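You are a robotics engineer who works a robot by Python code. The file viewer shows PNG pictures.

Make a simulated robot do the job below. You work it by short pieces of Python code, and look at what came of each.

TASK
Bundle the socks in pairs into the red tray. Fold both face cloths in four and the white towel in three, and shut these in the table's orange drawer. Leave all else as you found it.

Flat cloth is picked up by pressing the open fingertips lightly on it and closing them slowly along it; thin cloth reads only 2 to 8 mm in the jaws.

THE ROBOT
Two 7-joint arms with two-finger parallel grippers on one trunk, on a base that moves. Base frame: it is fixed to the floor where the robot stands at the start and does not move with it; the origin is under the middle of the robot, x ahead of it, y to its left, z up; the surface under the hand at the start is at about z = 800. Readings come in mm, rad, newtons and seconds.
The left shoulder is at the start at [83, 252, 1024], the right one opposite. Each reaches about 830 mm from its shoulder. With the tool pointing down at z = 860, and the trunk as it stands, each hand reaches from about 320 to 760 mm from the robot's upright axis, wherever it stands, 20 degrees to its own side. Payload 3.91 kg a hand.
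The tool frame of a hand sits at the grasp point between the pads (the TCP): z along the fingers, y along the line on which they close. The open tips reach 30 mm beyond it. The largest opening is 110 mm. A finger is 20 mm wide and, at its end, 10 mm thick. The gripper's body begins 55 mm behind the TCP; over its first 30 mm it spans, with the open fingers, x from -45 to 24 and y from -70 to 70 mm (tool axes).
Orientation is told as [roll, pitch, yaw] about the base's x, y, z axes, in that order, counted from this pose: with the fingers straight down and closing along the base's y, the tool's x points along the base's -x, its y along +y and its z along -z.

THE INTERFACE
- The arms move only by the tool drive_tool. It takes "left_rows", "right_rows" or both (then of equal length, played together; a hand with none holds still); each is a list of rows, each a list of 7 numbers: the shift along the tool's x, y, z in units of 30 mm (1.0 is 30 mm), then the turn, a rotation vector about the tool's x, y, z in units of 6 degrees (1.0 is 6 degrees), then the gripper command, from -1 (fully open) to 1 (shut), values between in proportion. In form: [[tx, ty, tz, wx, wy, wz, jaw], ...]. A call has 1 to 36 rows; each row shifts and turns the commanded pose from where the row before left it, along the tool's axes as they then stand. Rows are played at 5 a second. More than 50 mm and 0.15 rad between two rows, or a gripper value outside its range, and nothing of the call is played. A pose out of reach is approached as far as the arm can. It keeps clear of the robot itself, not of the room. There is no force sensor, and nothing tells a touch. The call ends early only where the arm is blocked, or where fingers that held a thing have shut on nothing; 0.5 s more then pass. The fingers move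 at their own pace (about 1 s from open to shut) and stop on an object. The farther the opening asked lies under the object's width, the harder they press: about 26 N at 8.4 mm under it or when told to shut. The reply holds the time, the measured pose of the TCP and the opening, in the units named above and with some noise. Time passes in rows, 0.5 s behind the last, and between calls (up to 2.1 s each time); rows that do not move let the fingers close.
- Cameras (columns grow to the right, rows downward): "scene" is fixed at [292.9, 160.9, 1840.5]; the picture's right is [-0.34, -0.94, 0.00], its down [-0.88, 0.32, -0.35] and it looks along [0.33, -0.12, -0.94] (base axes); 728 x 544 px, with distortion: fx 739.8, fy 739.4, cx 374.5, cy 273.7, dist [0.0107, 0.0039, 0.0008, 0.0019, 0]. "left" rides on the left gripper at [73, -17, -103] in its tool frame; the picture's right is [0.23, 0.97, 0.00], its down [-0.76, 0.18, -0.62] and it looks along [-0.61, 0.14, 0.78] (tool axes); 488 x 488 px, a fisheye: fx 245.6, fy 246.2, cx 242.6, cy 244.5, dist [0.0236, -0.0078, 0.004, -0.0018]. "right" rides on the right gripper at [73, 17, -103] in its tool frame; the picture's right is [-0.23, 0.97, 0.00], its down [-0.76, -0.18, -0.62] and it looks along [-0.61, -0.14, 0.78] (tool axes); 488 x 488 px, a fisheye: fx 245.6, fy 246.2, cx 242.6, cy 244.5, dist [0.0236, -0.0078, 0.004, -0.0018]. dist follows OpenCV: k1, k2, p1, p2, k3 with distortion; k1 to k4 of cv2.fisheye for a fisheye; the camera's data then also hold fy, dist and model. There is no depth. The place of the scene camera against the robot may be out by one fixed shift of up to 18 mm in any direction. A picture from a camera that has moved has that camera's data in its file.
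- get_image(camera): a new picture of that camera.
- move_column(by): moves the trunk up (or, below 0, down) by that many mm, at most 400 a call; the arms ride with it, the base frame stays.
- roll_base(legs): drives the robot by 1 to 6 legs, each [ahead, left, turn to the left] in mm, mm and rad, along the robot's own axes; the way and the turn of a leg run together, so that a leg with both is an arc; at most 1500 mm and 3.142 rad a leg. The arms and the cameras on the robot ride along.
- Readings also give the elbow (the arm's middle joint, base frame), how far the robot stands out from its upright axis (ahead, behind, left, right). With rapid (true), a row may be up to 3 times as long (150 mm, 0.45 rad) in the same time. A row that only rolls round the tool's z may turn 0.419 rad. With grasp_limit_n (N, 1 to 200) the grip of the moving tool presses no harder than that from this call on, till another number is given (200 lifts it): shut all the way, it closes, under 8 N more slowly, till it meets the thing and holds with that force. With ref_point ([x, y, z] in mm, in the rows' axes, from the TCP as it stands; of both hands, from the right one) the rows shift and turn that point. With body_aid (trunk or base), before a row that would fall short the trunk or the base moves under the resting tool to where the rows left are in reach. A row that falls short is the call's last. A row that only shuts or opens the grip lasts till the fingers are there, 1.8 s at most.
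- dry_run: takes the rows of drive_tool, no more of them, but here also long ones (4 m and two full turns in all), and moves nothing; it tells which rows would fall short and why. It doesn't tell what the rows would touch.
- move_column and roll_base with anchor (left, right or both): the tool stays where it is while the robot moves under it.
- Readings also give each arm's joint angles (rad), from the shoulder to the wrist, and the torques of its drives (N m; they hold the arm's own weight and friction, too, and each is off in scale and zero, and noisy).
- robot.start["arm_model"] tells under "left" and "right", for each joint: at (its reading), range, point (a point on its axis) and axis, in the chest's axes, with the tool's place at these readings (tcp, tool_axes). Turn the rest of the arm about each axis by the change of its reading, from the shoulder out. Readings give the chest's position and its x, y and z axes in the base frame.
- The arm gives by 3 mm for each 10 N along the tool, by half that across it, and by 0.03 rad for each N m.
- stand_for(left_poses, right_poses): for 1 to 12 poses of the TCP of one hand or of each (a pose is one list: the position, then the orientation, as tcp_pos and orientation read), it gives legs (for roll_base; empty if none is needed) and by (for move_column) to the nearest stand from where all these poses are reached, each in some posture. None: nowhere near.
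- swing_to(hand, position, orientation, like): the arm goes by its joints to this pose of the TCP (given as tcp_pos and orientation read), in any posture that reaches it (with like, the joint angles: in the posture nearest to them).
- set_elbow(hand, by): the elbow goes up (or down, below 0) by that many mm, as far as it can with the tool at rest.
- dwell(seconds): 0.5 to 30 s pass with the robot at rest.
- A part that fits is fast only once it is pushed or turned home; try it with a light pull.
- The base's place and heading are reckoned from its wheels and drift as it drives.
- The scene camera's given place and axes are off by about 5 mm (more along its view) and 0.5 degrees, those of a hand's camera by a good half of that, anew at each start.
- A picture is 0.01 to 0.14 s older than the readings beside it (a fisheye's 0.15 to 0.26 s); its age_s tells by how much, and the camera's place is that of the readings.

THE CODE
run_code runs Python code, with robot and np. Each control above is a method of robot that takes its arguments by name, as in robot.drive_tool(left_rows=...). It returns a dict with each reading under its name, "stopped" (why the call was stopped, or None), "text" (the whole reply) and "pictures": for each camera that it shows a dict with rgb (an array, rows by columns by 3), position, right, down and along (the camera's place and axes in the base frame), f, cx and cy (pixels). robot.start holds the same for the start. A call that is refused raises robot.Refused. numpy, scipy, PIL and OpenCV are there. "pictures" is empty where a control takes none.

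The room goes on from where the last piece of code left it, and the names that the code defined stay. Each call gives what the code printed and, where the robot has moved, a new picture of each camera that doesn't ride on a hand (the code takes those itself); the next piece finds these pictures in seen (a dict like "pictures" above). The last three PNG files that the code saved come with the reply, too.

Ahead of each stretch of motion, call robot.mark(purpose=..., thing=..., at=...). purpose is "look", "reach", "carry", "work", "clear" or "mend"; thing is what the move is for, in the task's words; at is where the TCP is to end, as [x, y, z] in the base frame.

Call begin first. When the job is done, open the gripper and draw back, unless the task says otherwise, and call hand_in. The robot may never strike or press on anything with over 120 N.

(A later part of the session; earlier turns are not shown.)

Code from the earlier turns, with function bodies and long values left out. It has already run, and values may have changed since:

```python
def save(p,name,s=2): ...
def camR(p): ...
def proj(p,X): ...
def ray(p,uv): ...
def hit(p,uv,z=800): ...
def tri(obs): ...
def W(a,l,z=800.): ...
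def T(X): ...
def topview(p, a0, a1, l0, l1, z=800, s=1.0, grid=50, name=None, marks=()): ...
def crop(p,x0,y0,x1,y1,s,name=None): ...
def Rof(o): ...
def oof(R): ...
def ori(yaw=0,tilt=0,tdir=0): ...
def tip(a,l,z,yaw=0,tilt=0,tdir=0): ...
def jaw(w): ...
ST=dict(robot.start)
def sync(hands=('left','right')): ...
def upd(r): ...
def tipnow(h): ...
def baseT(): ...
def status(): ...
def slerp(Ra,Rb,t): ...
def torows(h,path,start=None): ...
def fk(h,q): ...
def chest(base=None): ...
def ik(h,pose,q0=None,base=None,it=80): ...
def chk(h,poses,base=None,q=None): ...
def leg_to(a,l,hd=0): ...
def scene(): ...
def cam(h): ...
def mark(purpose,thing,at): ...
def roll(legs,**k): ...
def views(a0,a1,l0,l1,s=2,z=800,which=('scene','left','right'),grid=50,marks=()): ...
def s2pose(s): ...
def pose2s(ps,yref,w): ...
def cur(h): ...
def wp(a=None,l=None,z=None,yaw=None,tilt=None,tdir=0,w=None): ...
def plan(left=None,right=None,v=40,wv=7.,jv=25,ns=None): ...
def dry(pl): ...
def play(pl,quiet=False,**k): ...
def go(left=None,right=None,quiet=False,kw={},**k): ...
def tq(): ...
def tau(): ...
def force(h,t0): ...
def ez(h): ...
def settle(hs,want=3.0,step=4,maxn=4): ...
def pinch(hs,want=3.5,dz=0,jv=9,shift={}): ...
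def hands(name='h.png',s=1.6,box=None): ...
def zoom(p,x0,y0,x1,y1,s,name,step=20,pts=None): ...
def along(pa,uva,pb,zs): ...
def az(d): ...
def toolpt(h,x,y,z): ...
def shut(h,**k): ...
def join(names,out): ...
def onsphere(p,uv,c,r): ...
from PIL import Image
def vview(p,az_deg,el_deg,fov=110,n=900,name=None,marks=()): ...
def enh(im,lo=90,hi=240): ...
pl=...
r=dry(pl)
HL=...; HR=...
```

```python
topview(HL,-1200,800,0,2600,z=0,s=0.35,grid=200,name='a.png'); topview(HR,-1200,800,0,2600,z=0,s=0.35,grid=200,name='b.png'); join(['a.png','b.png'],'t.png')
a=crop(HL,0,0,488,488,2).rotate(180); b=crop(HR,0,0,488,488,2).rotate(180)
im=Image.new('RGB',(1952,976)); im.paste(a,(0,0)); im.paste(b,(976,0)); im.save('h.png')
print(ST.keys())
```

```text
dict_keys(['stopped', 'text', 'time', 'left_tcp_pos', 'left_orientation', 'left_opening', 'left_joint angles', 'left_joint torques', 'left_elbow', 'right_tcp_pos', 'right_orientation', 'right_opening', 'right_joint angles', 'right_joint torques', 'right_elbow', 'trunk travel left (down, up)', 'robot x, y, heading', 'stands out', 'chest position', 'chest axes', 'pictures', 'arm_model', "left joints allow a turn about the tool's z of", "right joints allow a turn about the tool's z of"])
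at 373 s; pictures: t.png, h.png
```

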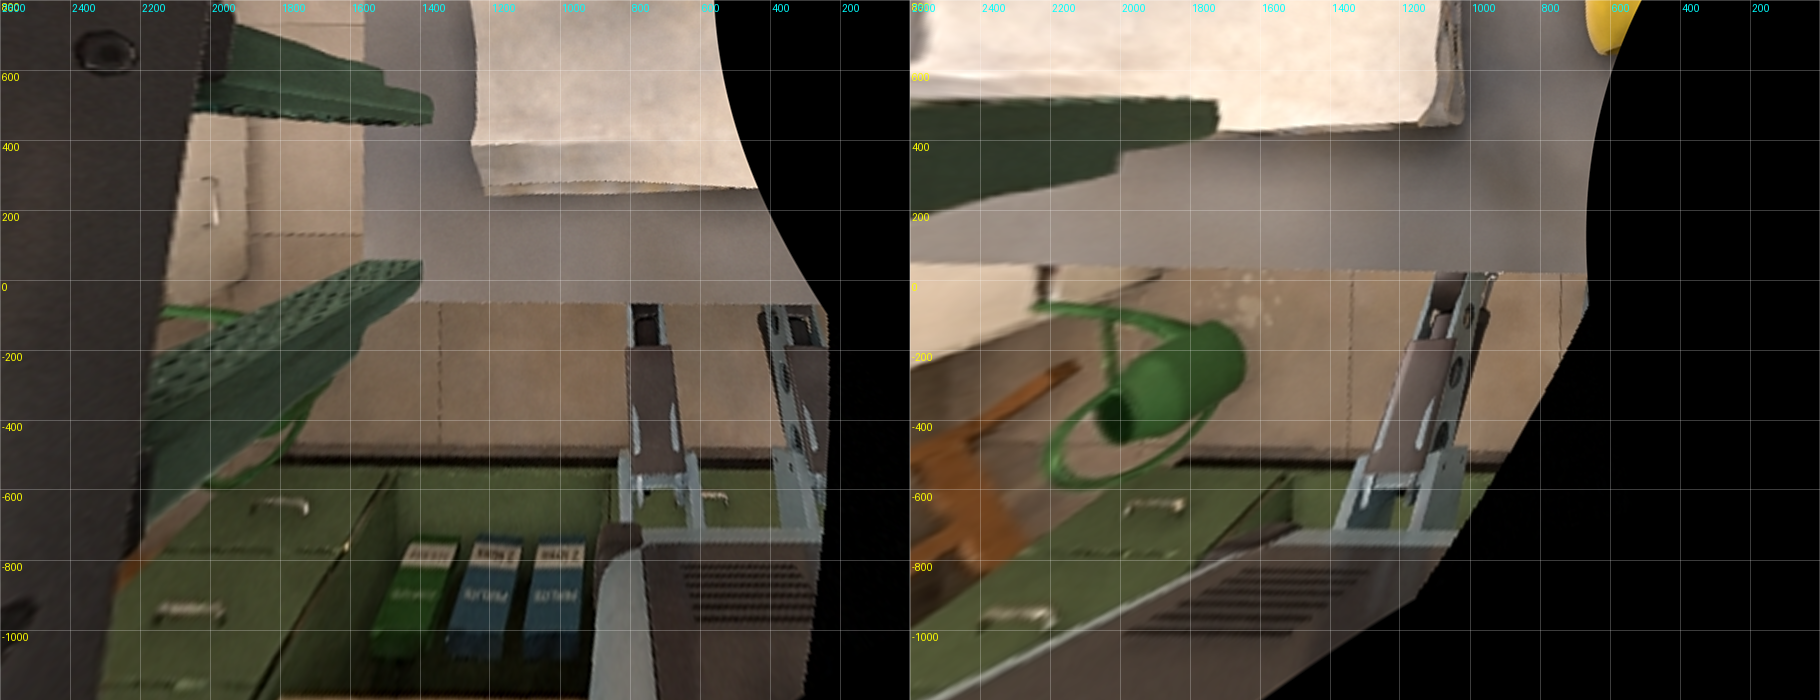

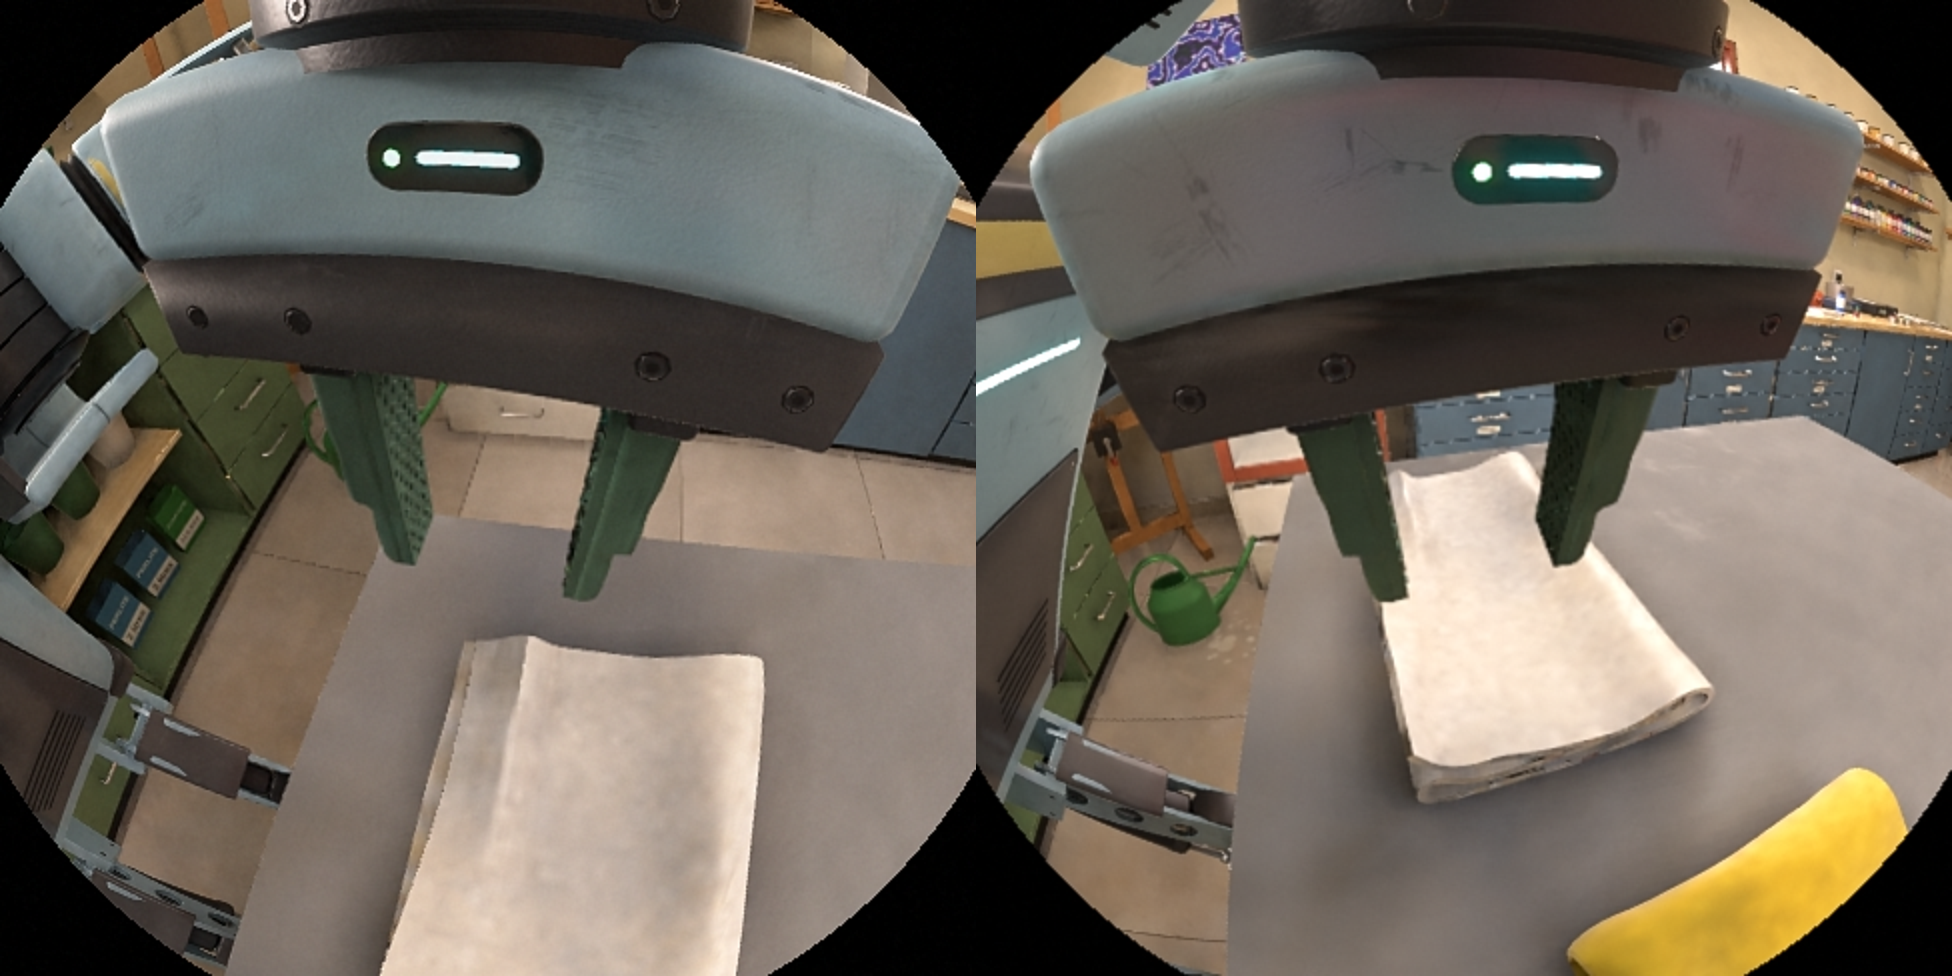

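```python
def avg(h,n=5):
    ims=[cam(h) for _ in range(n)]; P=dict(ims[0]); P['rgb']=np.mean([i['rgb'].astype(float) for i in ims],0).astype(np.uint8); return P
PL,PR=avg('left'),avg('right')
def gam(p,g=0.6):
    q=dict(p); q['rgb']=(255*(p['rgb']/255.)**g).astype(np.uint8); return q
zoom(gam(PL),320,40,488,340,4,'a.png',20); zoom(gam(PR),340,40,488,340,4,'b.png',20); join(['a.png','b.png'],'t.png')
print(T(np.array(PL['position'])),T(np.array(PR['position'])), ST['chest position'], ST['chest axes'], ST['trunk travel left (down, up)'])
```

```text
[ 540.5  834.2 1059.4] [ 497.   514.6 1015.6] [457.1, 549.2, 1032.3] [[0.7631, -0.3081, -0.5681], [0.3742, 0.9274, -0.0003], [0.5269, -0.2124, 0.823]] [-280.0, 234.0]
at 373 s; pictures: t.png
```

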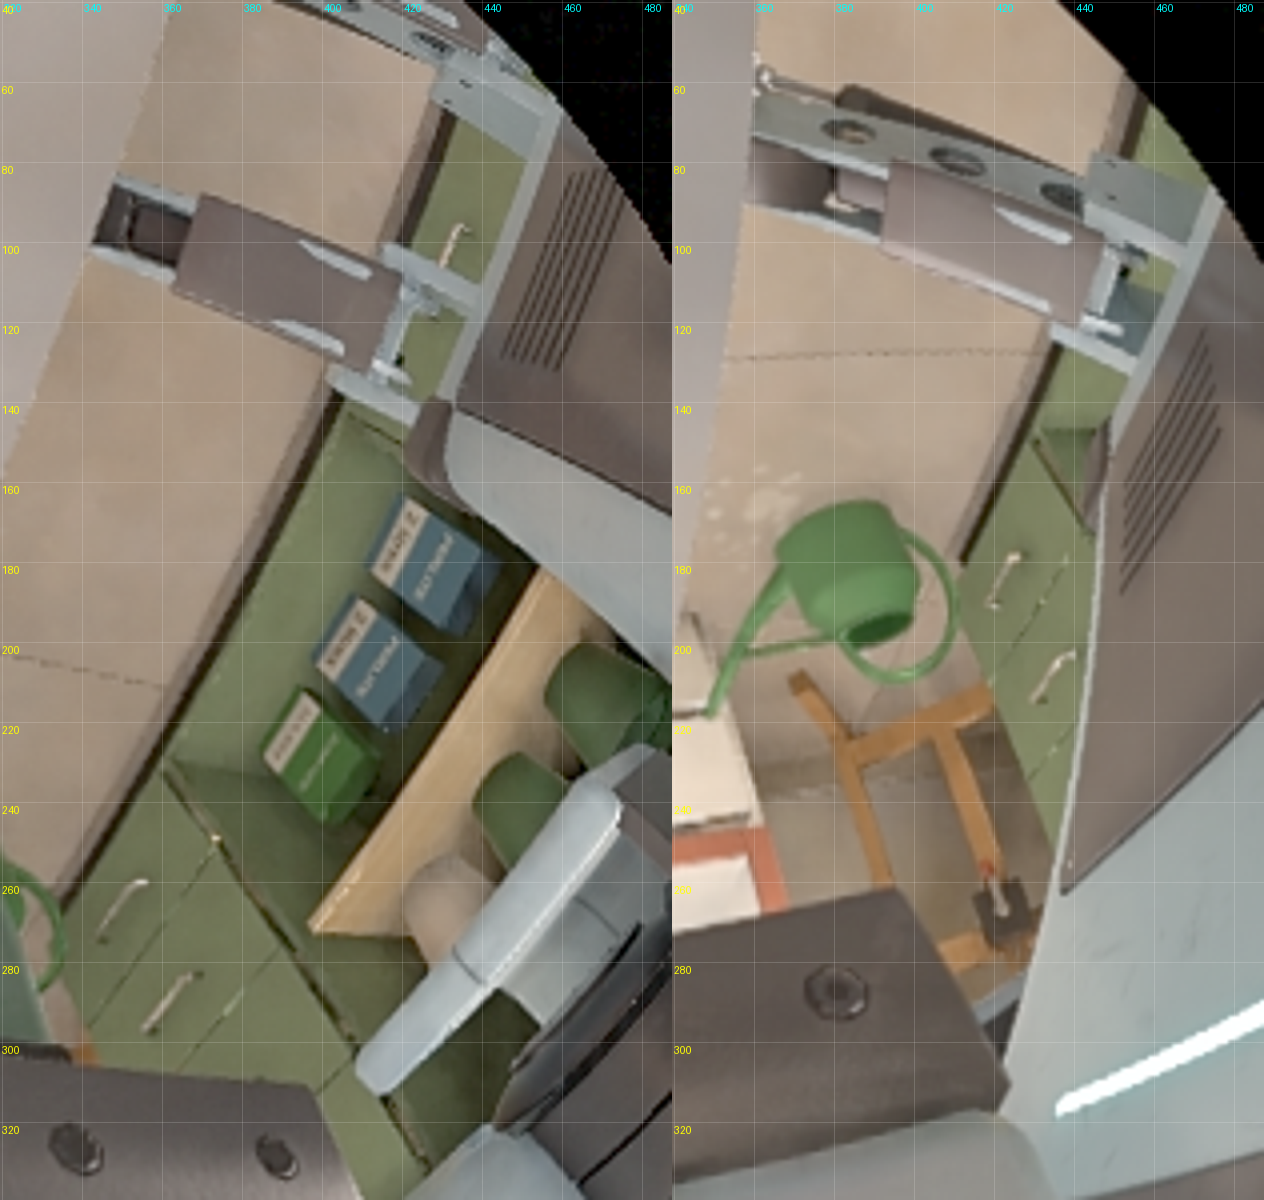

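```python
def zl(x,y): return (320+x/4-.5,40+y/4-.5)
def zr(x,y): return (340+(x-672)/4-.5,40+y/4-.5)
M={'handle1 near end':((145,881),(1024,555)),'handle1 far end':((102,938),(993,603)),'handle2 near':((198,974),(1074,654)),'handle2 far':((147,1028),(1036,698)),
   'cab corner low':((163,760),(1033,430)),
   'Lleg pad corner r':((203,194),(890,165)),'Lleg pad corner l':((173,291),(881,244)),'hip corner r':((383,243),(1090,153)),'hip corner l':((328,379),(1049,335)),
   'vent end left':((502,357),(1124,492)),'torso bottom left':((456,405),(1113,453))}
for k,(a,b) in M.items():
    print(k,tri([(PL,zl(*a)),(PR,zr(*b))]))
print(T(np.array(ST['chest position'])))
```

```text
handle1 near end (array([ 203.7, 1572.5,  226.8]), [0.9, 0.9])
handle1 far end (array([ 249.7, 1689.3,  216.2]), [0.6, 0.6])
handle2 near (array([ 203.9, 1581.7,  395.7]), [0.7, 0.7])
handle2 far (array([ 254.4, 1689.6,  388.3]), [1.2, 1.2])
cab corner low (array([ 119.1, 1477.9,   94.4]), [2.7, 2.7])
Lleg pad corner r (array([462.3, 634.6, 546.2]), [1.3, 1.3])
Lleg pad corner l (array([473.8, 696.1, 533.4]), [1.5, 1.5])
hip corner r (array([339.1, 655. , 568.7]), [2.6, 2.6])
hip corner l (array([408.6, 731.1, 612.8]), [2.1, 2.1])
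vent end left (array([464.2, 660.8, 777.6]), [1.8, 1.8])
torso bottom left (array([436.3, 699.5, 731. ]), [3.1, 3.1])
[ 216.9  680.8 1032.3]
at 373 s; pictures: none, as the robot has not moved
```

```python
for k,(a,b) in M.items():
    X,e=tri([(PL,zl(*a)),(PR,zr(*b))]); t=T(X); print(k,t,'rel. base',np.round(t[:2]-[148.7,678.1]),e)
```

```text
handle1 near end [-402.9 1533.6  226.8] rel. base [-552.  855.] [0.9, 0.9]
handle1 far end [-404.2 1659.1  216.2] rel. base [-553.  981.] [0.6, 0.6]
handle2 near [-406.1 1542.2  395.7] rel. base [-555.  864.] [0.7, 0.7]
handle2 far [-400.  1661.1  388.3] rel. base [-549.  983.] [1.2, 1.2]
cab corner low [-445.6 1414.1   94.4] rel. base [-594.  736.] [2.7, 2.7]
Lleg pad corner r [189.6 761.9 546.2] rel. base [41. 84.] [1.3, 1.3]
Lleg pad corner l [177.1 823.2 533.4] rel. base [ 28. 145.] [1.5, 1.5]
hip corner r [ 67.8 734.4 568.7] rel. base [-81.  56.] [2.6, 2.6]
hip corner l [103.5 831.2 612.8] rel. base [-45. 153.] [2.1, 2.1]
vent end left [181.5 786.9 777.6] rel. base [ 33. 109.] [1.8, 1.8]
torso bottom left [141.1 812.3 731. ] rel. base [ -8. 134.] [3.1, 3.1]
at 373 s; pictures: none, as the robot has not moved
```

```python
mark('reach','orange drawer handle',W(360,720,730))
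r=robot.move_column(by=150); upd(r); sync(); status()
print(ST['stands out'],T(np.array(ST['chest position'])),np.degrees(np.arcsin(-ST['chest axes'][0][2])),ST['trunk travel left (down, up)'])
print(r['text'])
PL,PR=avg('left'),avg('right')
a=crop(PL,0,0,488,488,2).rotate(180); b=crop(PR,0,0,488,488,2).rotate(180)
im=Image.new('RGB',(1952,976)); im.paste(a,(0,0)); im.paste(b,(976,0)); im.save('h.png')
```

```text
t 375.5 stopped: None base [148.7 678.1   0. ] chest z 1178.0
  left tip [ 506.3  907.4 1078.4] err [0. 0. 0.] 0.0deg open 43.7 q [1.91, 0.87, -1.05, 2.15, -1.2, 2.01, -0.19]
  right tip [ 519.5  635.7 1073.1] err [0. 0. 0.] 0.0deg open 43.7 q [1.77, 0.54, -0.98, 2.2, 1.65, -1.66, 0.04]
[440.0, 280.0, 560.0, 480.0] [ 186.1  680.6 1178. ] 23.378282832420314 [-430.0, 84.0]
time: 375.5
left_tcp_pos: [814.4, 648.7, 1108.1]
left_orientation: [0.14, 0.002, 1.187]
left_opening: 43.7
left_joint angles: [1.906, 0.871, -1.052, 2.155, -1.196, 2.007, -0.192]
left_joint torques: [11.89, 1.39, 5.51, -2.87, 0.19, 0.24, -0.04]
left_elbow: [845.9, 920.0, 1168.0]
right_tcp_pos: [715.1, 382.8, 1100.6]
right_orientation: [-0.037, -0.412, 1.198]
right_opening: 43.7
right_joint angles: [1.77, 0.543, -0.976, 2.196, 1.653, -1.658, 0.044]
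right_joint torques: [16.12, -0.73, 7.29, -0.61, 0.0, 0.24, -0.01]
right_elbow: [567.9, 70.1, 1124.9]
trunk travel left (down, up): [-430.0, 84.0]
robot x, y, heading: [392.9, 572.3, -0.385]
stands out: [440.0, 280.0, 560.0, 480.0]
chest position: [428.5, 560.6, 1178.0]
chest axes: [[0.8512, -0.3435, -0.3968], [0.3742, 0.9273, -0.0001], [0.368, -0.1485, 0.9179]]
at 376 s; pictures: scene, h.png
```

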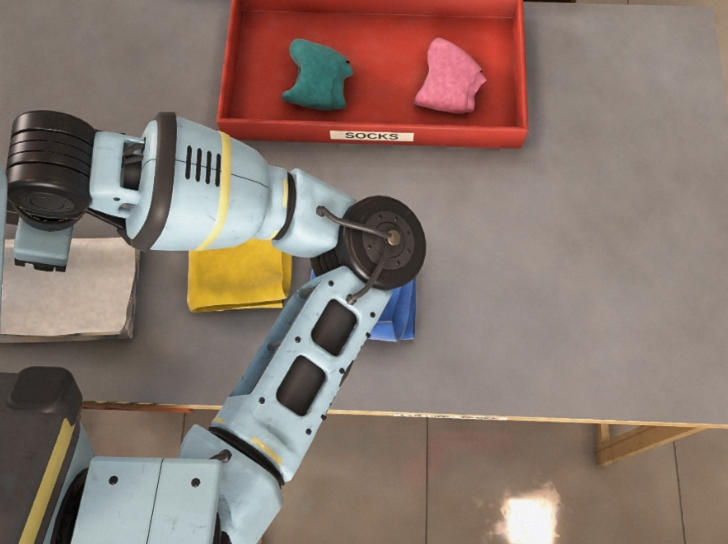

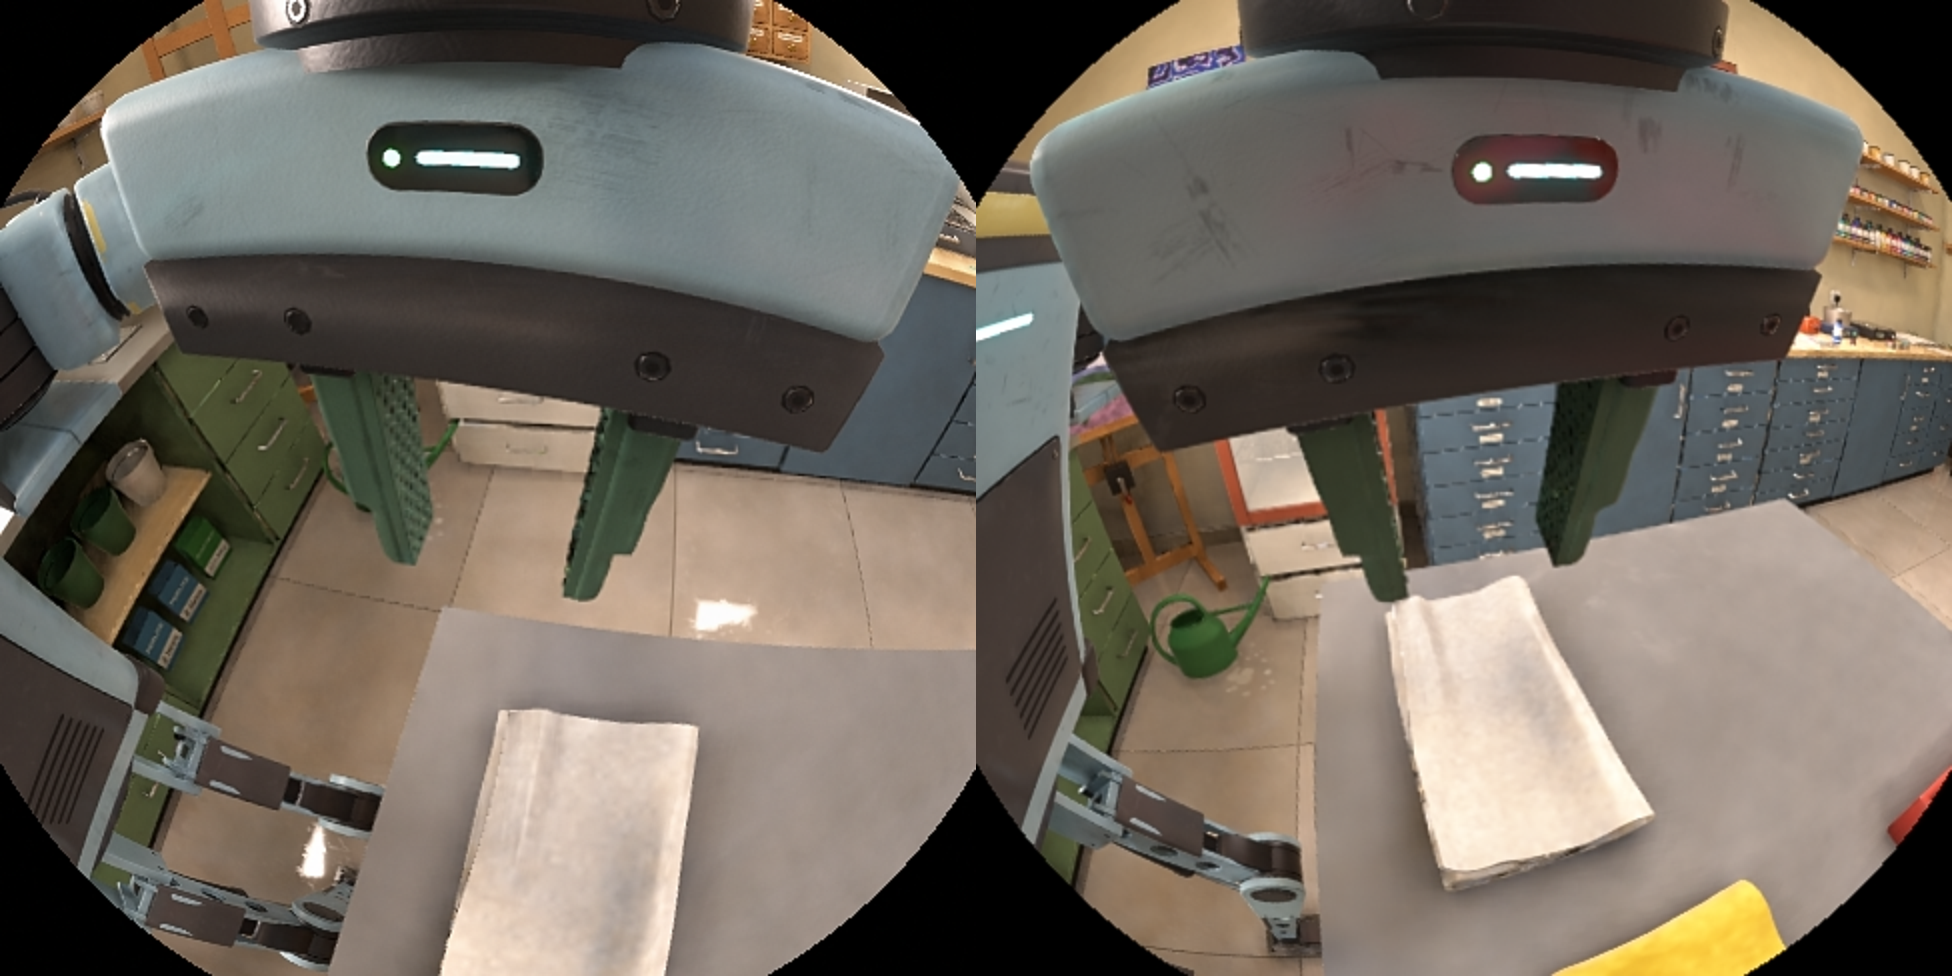

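```python
r=roll([leg_to(-80,678,0)]); print(r['text'] if r['stopped'] else '')
PL,PR=avg('left'),avg('right'); S=scene()
a=crop(PL,0,0,488,488,2).rotate(180); b=crop(PR,0,0,488,488,2).rotate(180)
im=Image.new('RGB',(1952,976)); im.paste(a,(0,0)); im.paste(b,(976,0)); im.save('h.png')
topview(PL,200,700,450,1050,z=730,s=1.5,name='a.png'); topview(PR,200,700,450,1050,z=730,s=1.5,name='b.png'); join(['a.png','b.png'],'t.png')
print(T(np.array(PL['position'])),T(np.array(PR['position'])))
```

```text
t 377.1 stopped: None base [-83.3 684.4  -0.2] chest z 1178.3
  left tip [ 269.3  907.7 1080.5] err [0. 0. 0.] 0.0deg open 43.7 q [1.91, 0.87, -1.05, 2.16, -1.19, 2.01, -0.19]
  right tip [ 281.3  635.7 1075.2] err [0. 0. 0.] 0.0deg open 43.7 q [1.77, 0.54, -0.98, 2.2, 1.65, -1.66, 0.04]

[ 302.9  833.9 1210.1] [ 258.5  514.9 1165.5]
at 377 s; pictures: scene, h.png, t.png
```

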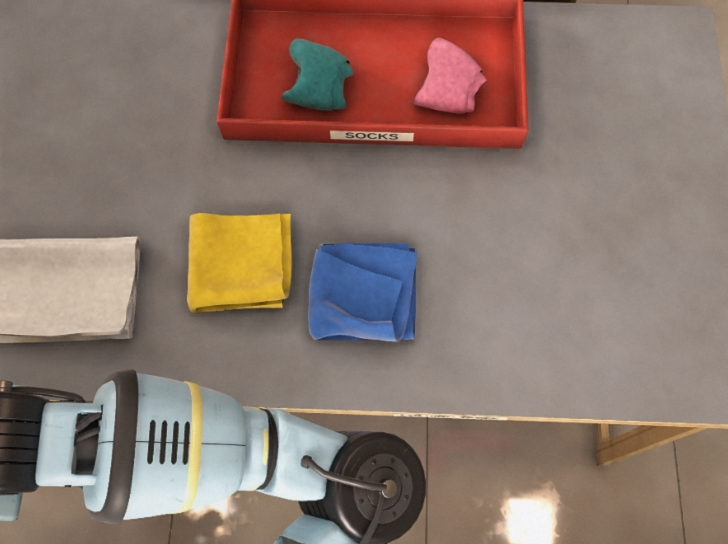

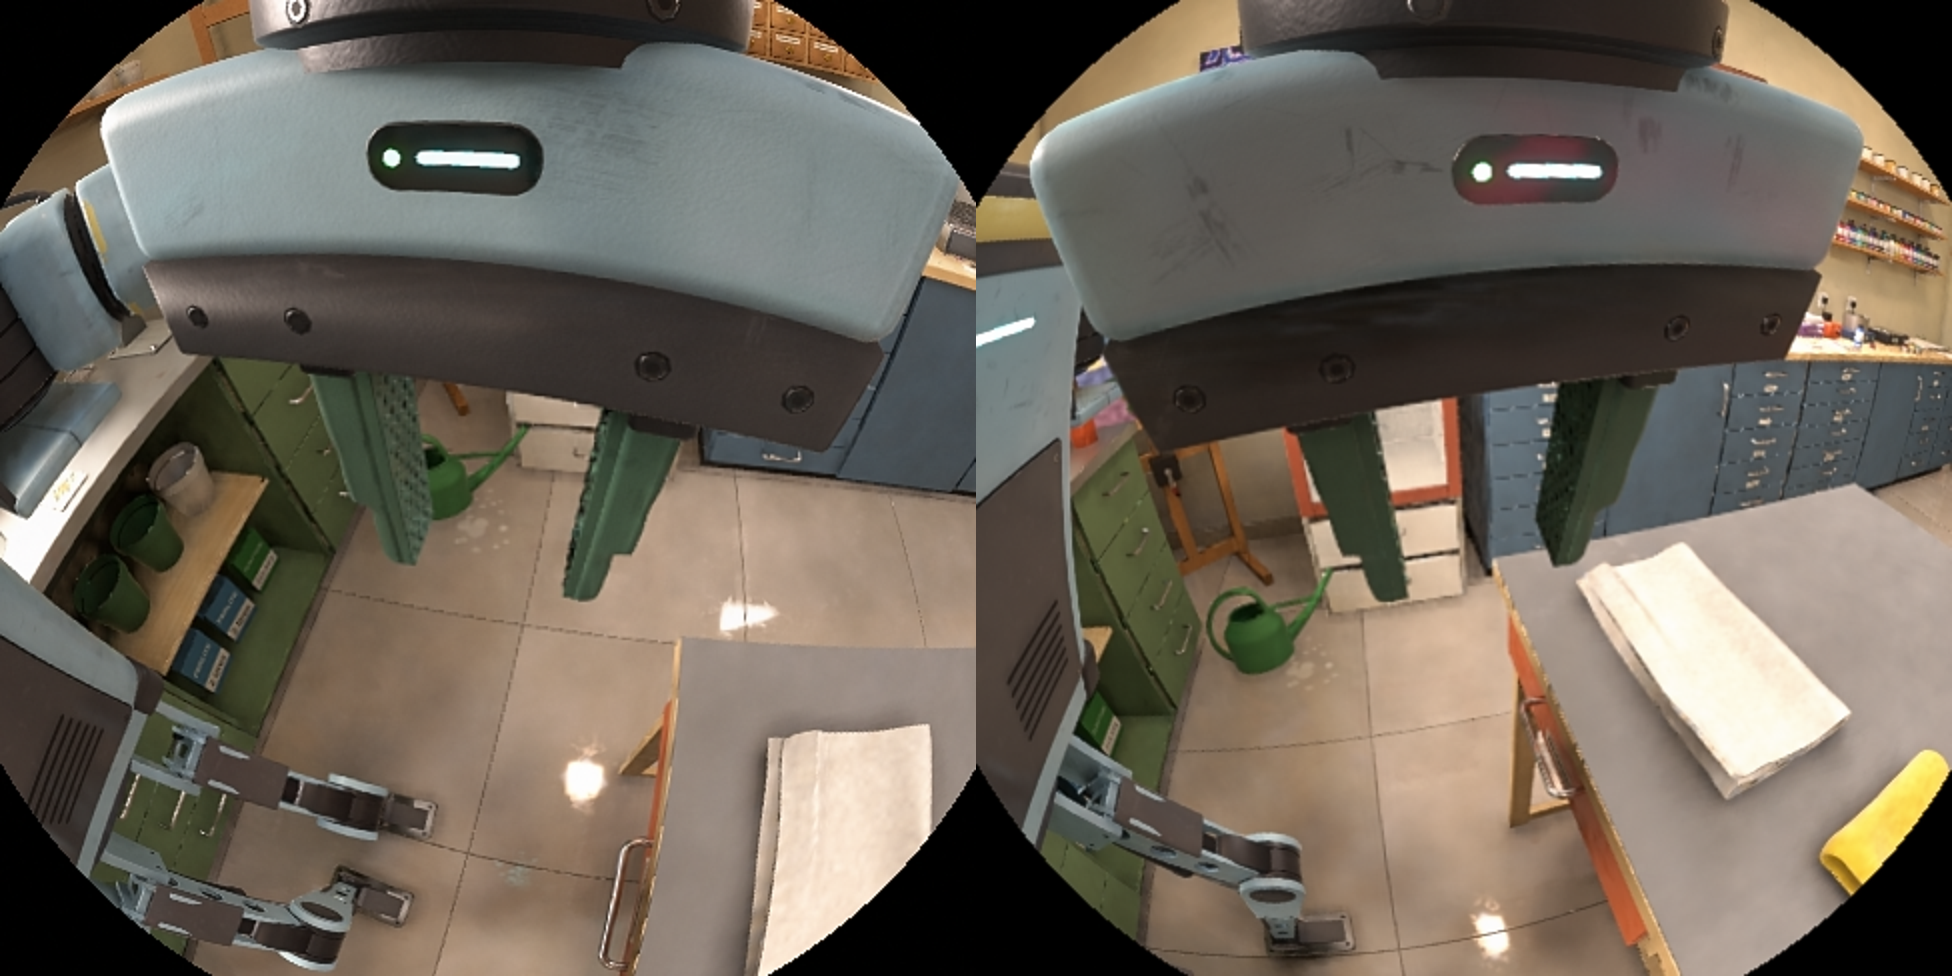

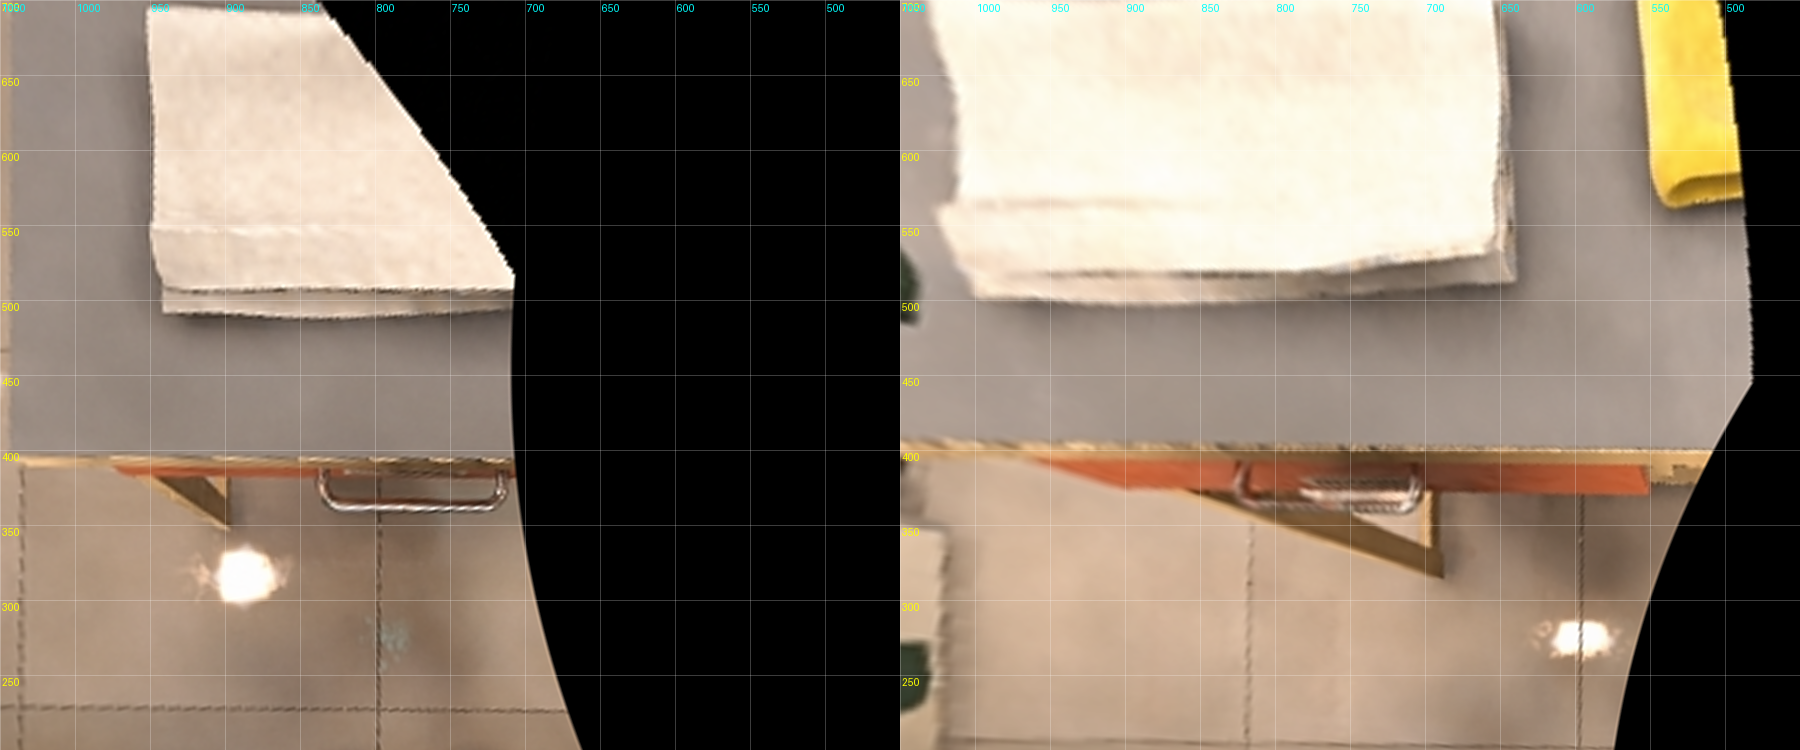

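```python
def tl(f,s):  # forward tilt f, sideways tilt s (tips toward +L) -> tilt,tdir
    return np.hypot(f,s),np.degrees(np.arctan2(s,f))
for Lh,s,fe in [(780,0,12),(790,-20,12),(800,-30,12),(800,-40,15)]:
    pl=plan(left=[wp(330,Lh,760,90,*tl(45,s/2),26),wp(372,Lh,705,90,*tl(45,s/2)),wp(300,Lh,704,90,*tl(32,s*.8)),wp(200,Lh,703,90,*tl(fe+4,s)),wp(150,Lh,703,90,*tl(fe,s)),wp(110,Lh,703,90,*tl(fe,s)),wp(60,Lh,703,90,*tl(fe,s))],
            right=[wp(330,430,1000,90,10,90)]+[wp()]*6,v=40)
    print(Lh,s,fe); r=dry(pl); print([int(x[0]) for x in pl['left']['ss']])
```

```text
780 0 12
dry 19 rows: every row is in reach
[273, 278, 282, 287, 293, 300, 307, 316, 327, 348, 371, 346, 299, 258, 216, 175, 136, 97, 60]
790 -20 12
dry 19 rows: left hand would fall short: row 5, 6, 7, 15, 16, 17, 18, 19 (row 5: joint 4 at its end (1 is at the shoulder); short by 32.0 mm and 0.105 rad; another posture of the arm reaches the last pose; with body_aid the robot looks for a place from which the rows are in reach)
[273, 278, 283, 288, 294, 301, 308, 318, 328, 354, 371, 343, 299, 259, 217, 176, 136, 97, 60]
800 -30 12
dry 19 rows: left hand would fall short: row 5, 6, 7, 8, 14, 15, 16, 17, 18, 19 (row 5: joint 4 at its end (1 is at the shoulder); short by 43.0 mm and 0.14 rad; another posture of the arm reaches the last pose; with body_aid the robot looks for a place from which the rows are in reach)
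[274, 278, 283, 288, 294, 301, 310, 319, 331, 359, 369, 339, 299, 260, 218, 177, 137, 98, 59]
800 -40 15
dry 20 rows: left hand would fall short: row 5, 6, 7, 8, 9, 15, 16, 17, 18, 19, 20 (row 5: joint 4 at its end (1 is at the shoulder); short by 42.0 mm and 0.14 rad; another posture of the arm reaches the last pose; with body_aid the robot looks for a place from which the rows are in reach)
[273, 278, 282, 287, 293, 300, 307, 316, 326, 346, 371, 360, 327, 292, 253, 211, 172, 134, 96, 60]
at 377 s; pictures: scene
```

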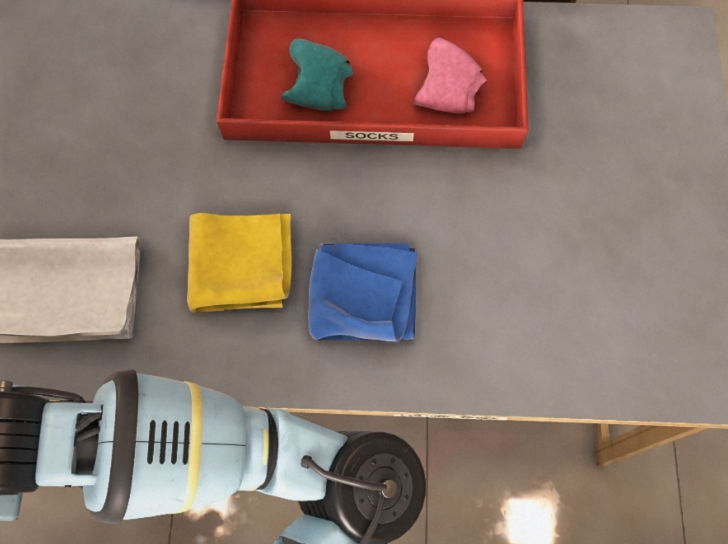

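```python
mark('reach','orange drawer handle',W(350,776,726))
pl=plan(left=[wp(300,820,860,90,25,0,32),wp(326,776,751,90,45,0,26)],
        right=[wp(380,580,1010,90,14,85),wp(430,570,960,90,10,80)],v=[42,30])
r=dry(pl)
if 'every row' in r['text']:
    play(pl)
    QL,QR=avg('left'),avg('right')
    a=crop(QL,0,0,488,488,2).rotate(180); b=crop(QR,0,0,488,488,2).rotate(180)
    im=Image.new('RGB',(1952,976)); im.paste(a,(0,0)); im.paste(b,(976,0)); im.save('h.png')
    zoom(QL,60,60,360,360,3,'z.png',20)
```

```text
dry 10 rows: every row is in reach
t 380.3 stopped: None base [-83.3 684.4  -0.2] chest z 1177.6
  left tip [328.3 774.5 750.2] err [ 2.4 -1.4 -0.7] 0.3deg open 27.0 q [1.85, 0.2, -2.43, 2.11, -2.85, 1.49, 0.87]
  right tip [433.  568.3 958.7] err [ 3.2 -1.8 -1.3] 0.4deg open 43.7 q [1.7, 0.53, -1.16, 1.69, 1.41, -1.68, -0.49]
at 380 s; pictures: scene, h.png, z.png
```

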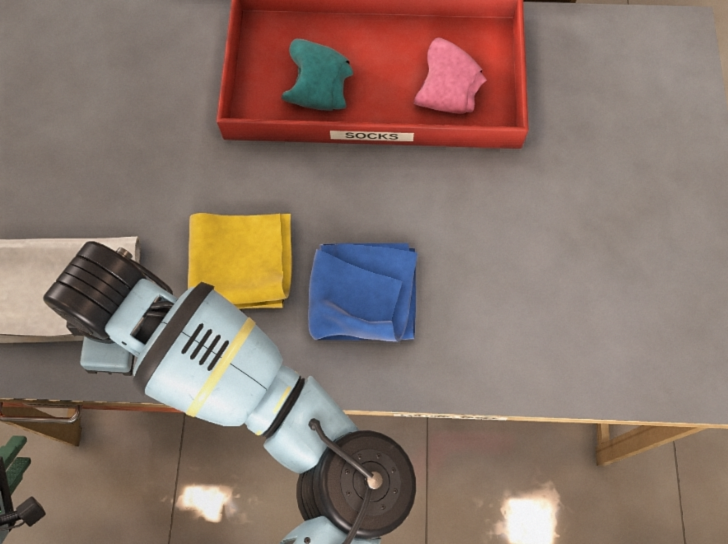

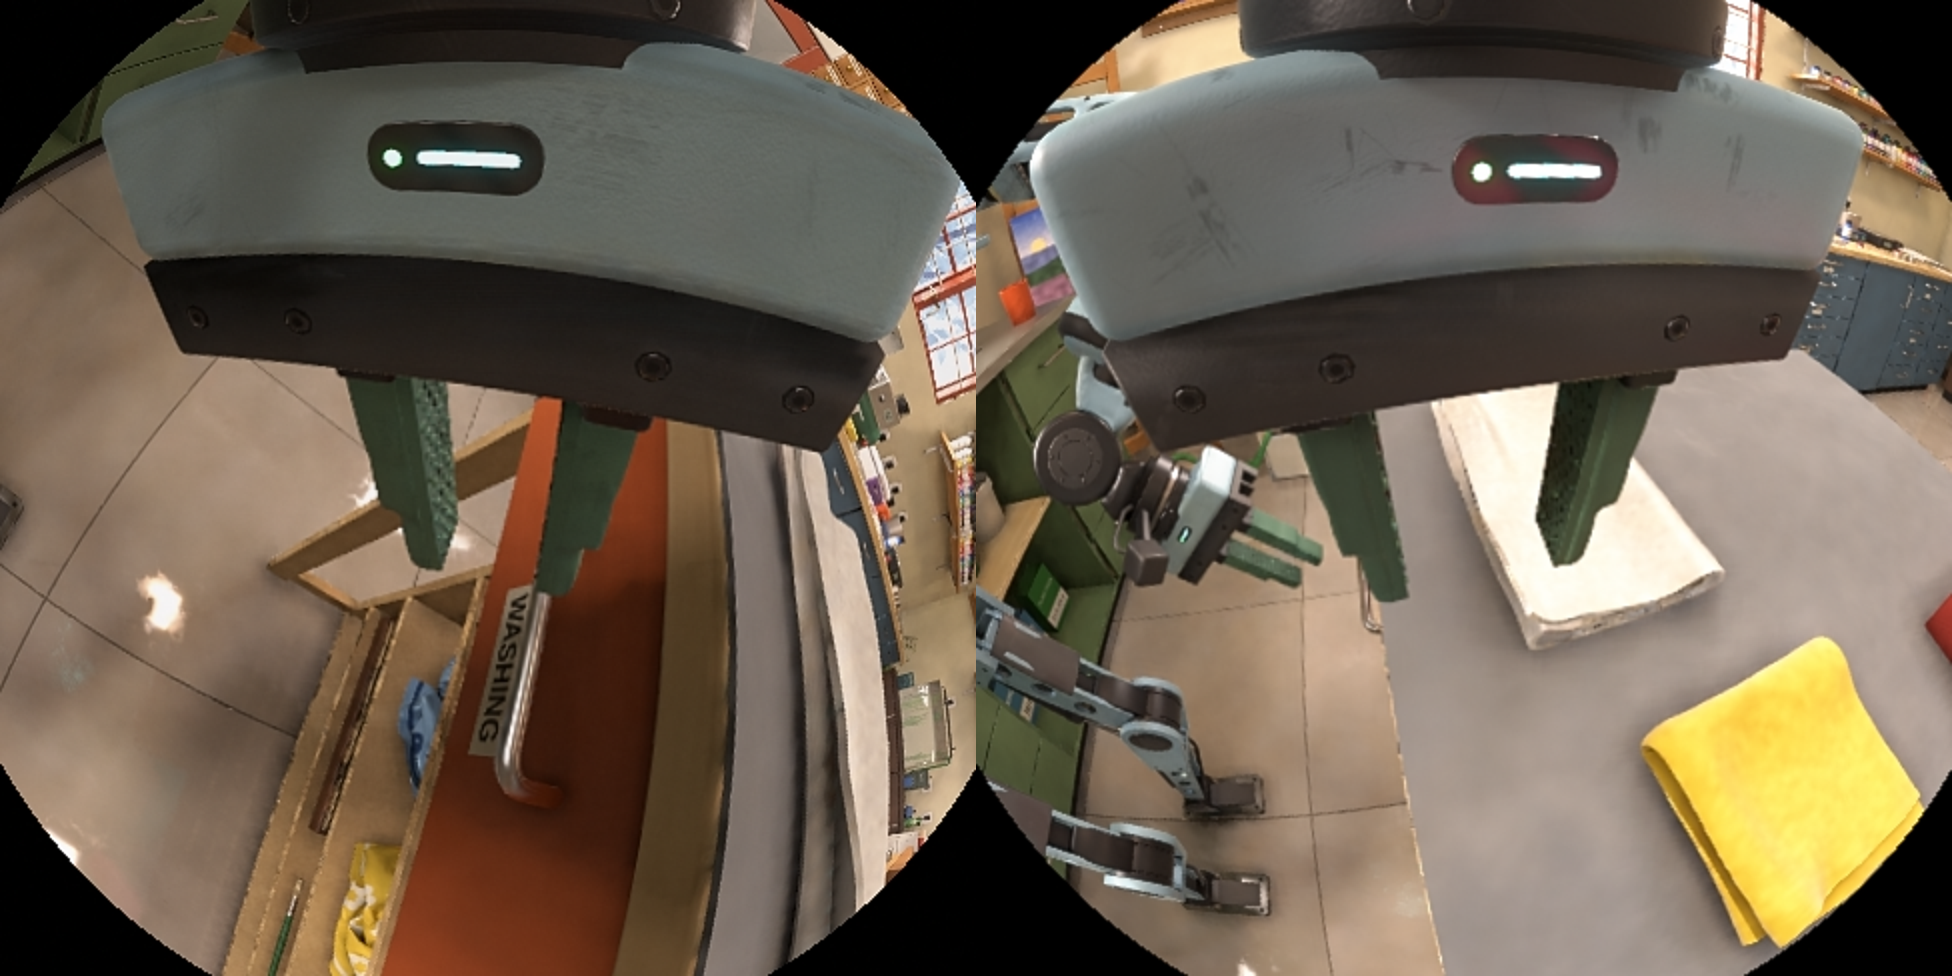

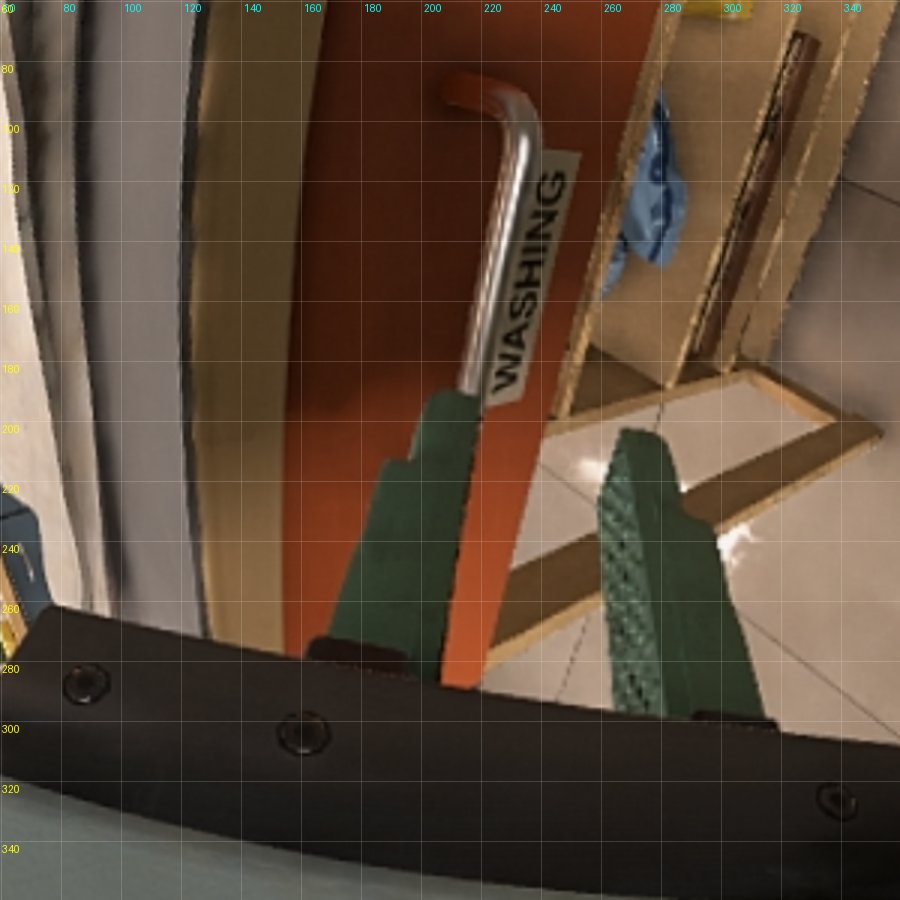

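```python
QL=avg('left',10)
a=vview(gam(QL,.7),0,-35,100,n=1100); a.save('h.png')
zoom(gam(PL),140,0,220,100,8,'a.png',10); zoom(gam(QL),180,60,280,200,6,'b.png',10); join(['a.png','b.png'],'z.png')
print(T(np.array(QL['position'])))
```

```text
[246.  701.1 856.7]
at 380 s; pictures: h.png, z.png
```

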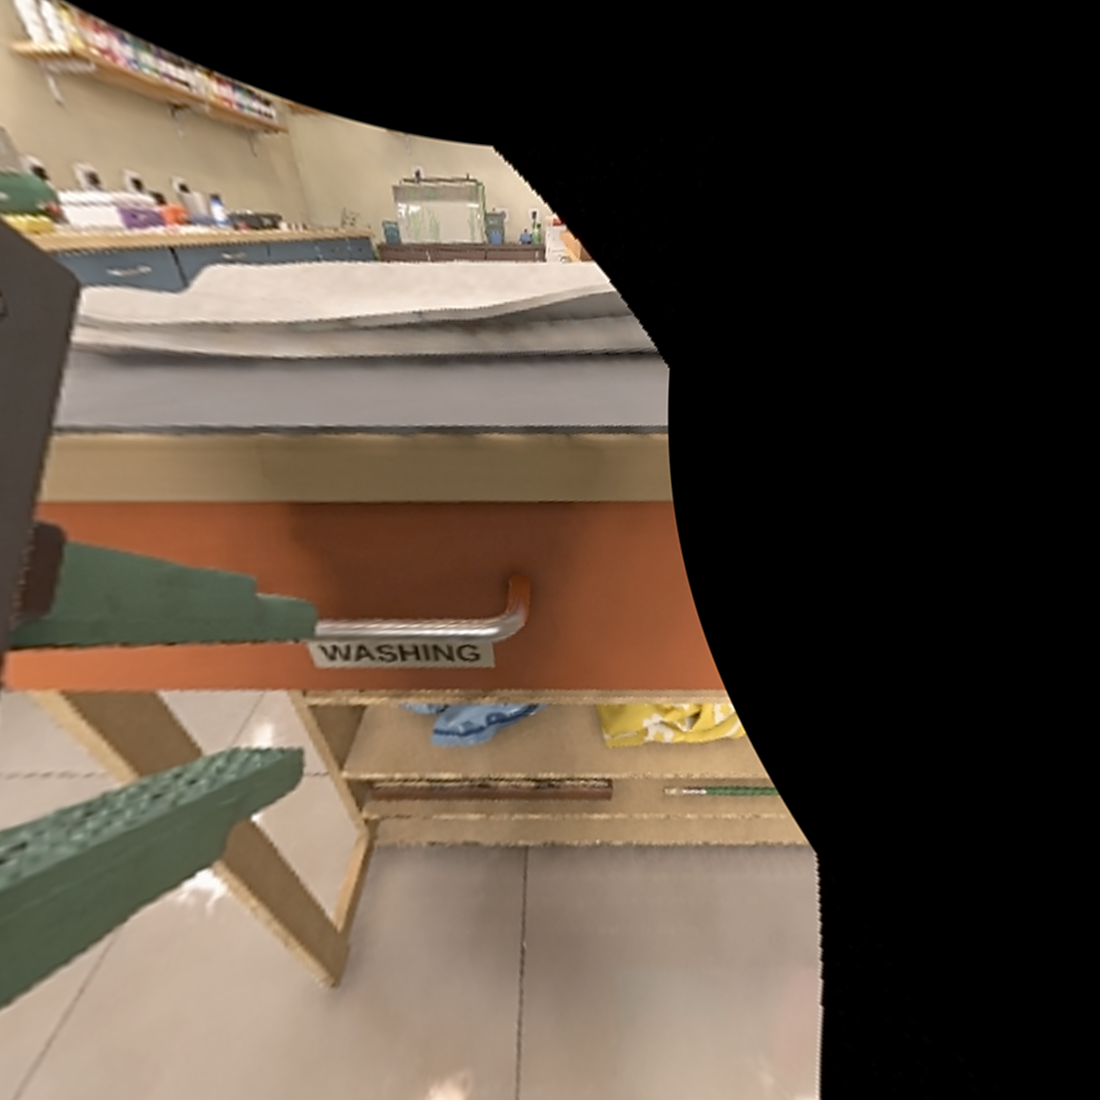

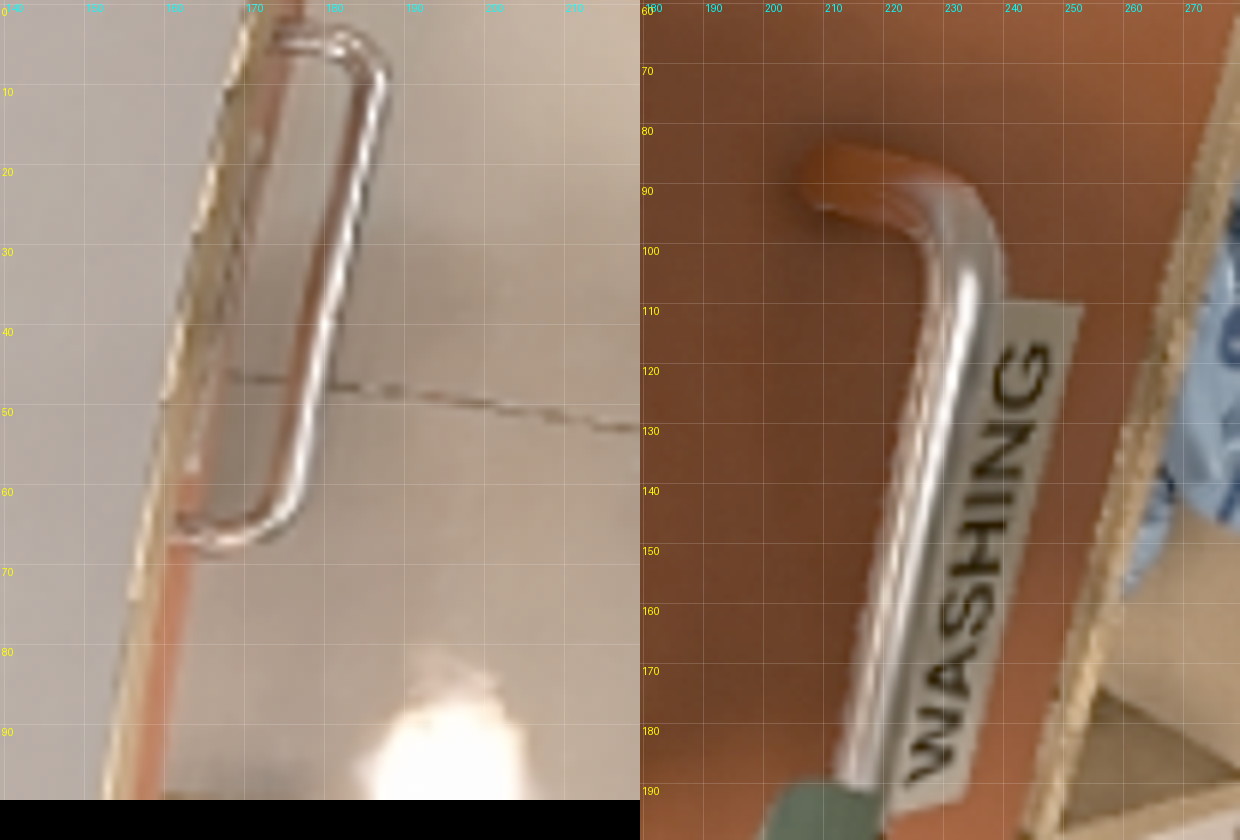

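```python
def plane(p,uv1,uv2):
    n=np.cross(ray(p,uv1)[0],ray(p,uv2)[0]); return np.array(p['position']),n/np.linalg.norm(n)
def onplane(p,uv,pl):
    o=np.array(p['position']); v=ray(p,uv)[0]; return T(o+v*((pl[0]-o)@pl[1])/(v@pl[1]))
zp=lambda x,y:(140+x/8-.5,y/8-.5); zq=lambda x,y:(180+(x-640)/6-.5,60+y/6-.5)
pb=plane(PL,zp(368,110),zp(288,470))
for uv in [zq(963,280),zq(912,520),zq(856,765)]: print('bar',onplane(QL,uv,pb))
print('foot',T(tri([(PL,zp(270,44)),(QL,zq(822,176))])[0]))
# table edge (top)
pe=plane(PL,zp(232,20),zp(104,740))
for uv in [(126.5,66),(119.5,150),(121.5,240)]: print('table edge',onplane(QL,uv,pe))
pf=plane(PL,zp(300,15),zp(157,780))
for uv in [(276,64),(247,180),(222,275)]: print('front lower edge',onplane(QL,uv,pf))
for uv in [(165.5,66),(155,180)]: print('top underside',onplane(QL,uv,(W(383,0,0),W(1.,0,0))))
```

```text
bar [361.  720.1 743.3]
bar [361.5 747.9 742.5]
bar [361.9 779.3 743. ]
foot [386.4 716.7 742.1]
table edge [381.6 702.4 806.6]
table edge [381.5 750.4 807.5]
table edge [381.3 816.6 809. ]
front lower edge [391.  681.5 675.9]
front lower edge [392.7 799.6 670.3]
front lower edge [393.5 941.9 670.3]
top underside [383.  701.2 782.4]
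top underside [383.  776.2 781.2]
at 380 s; pictures: none, as the robot has not moved
```

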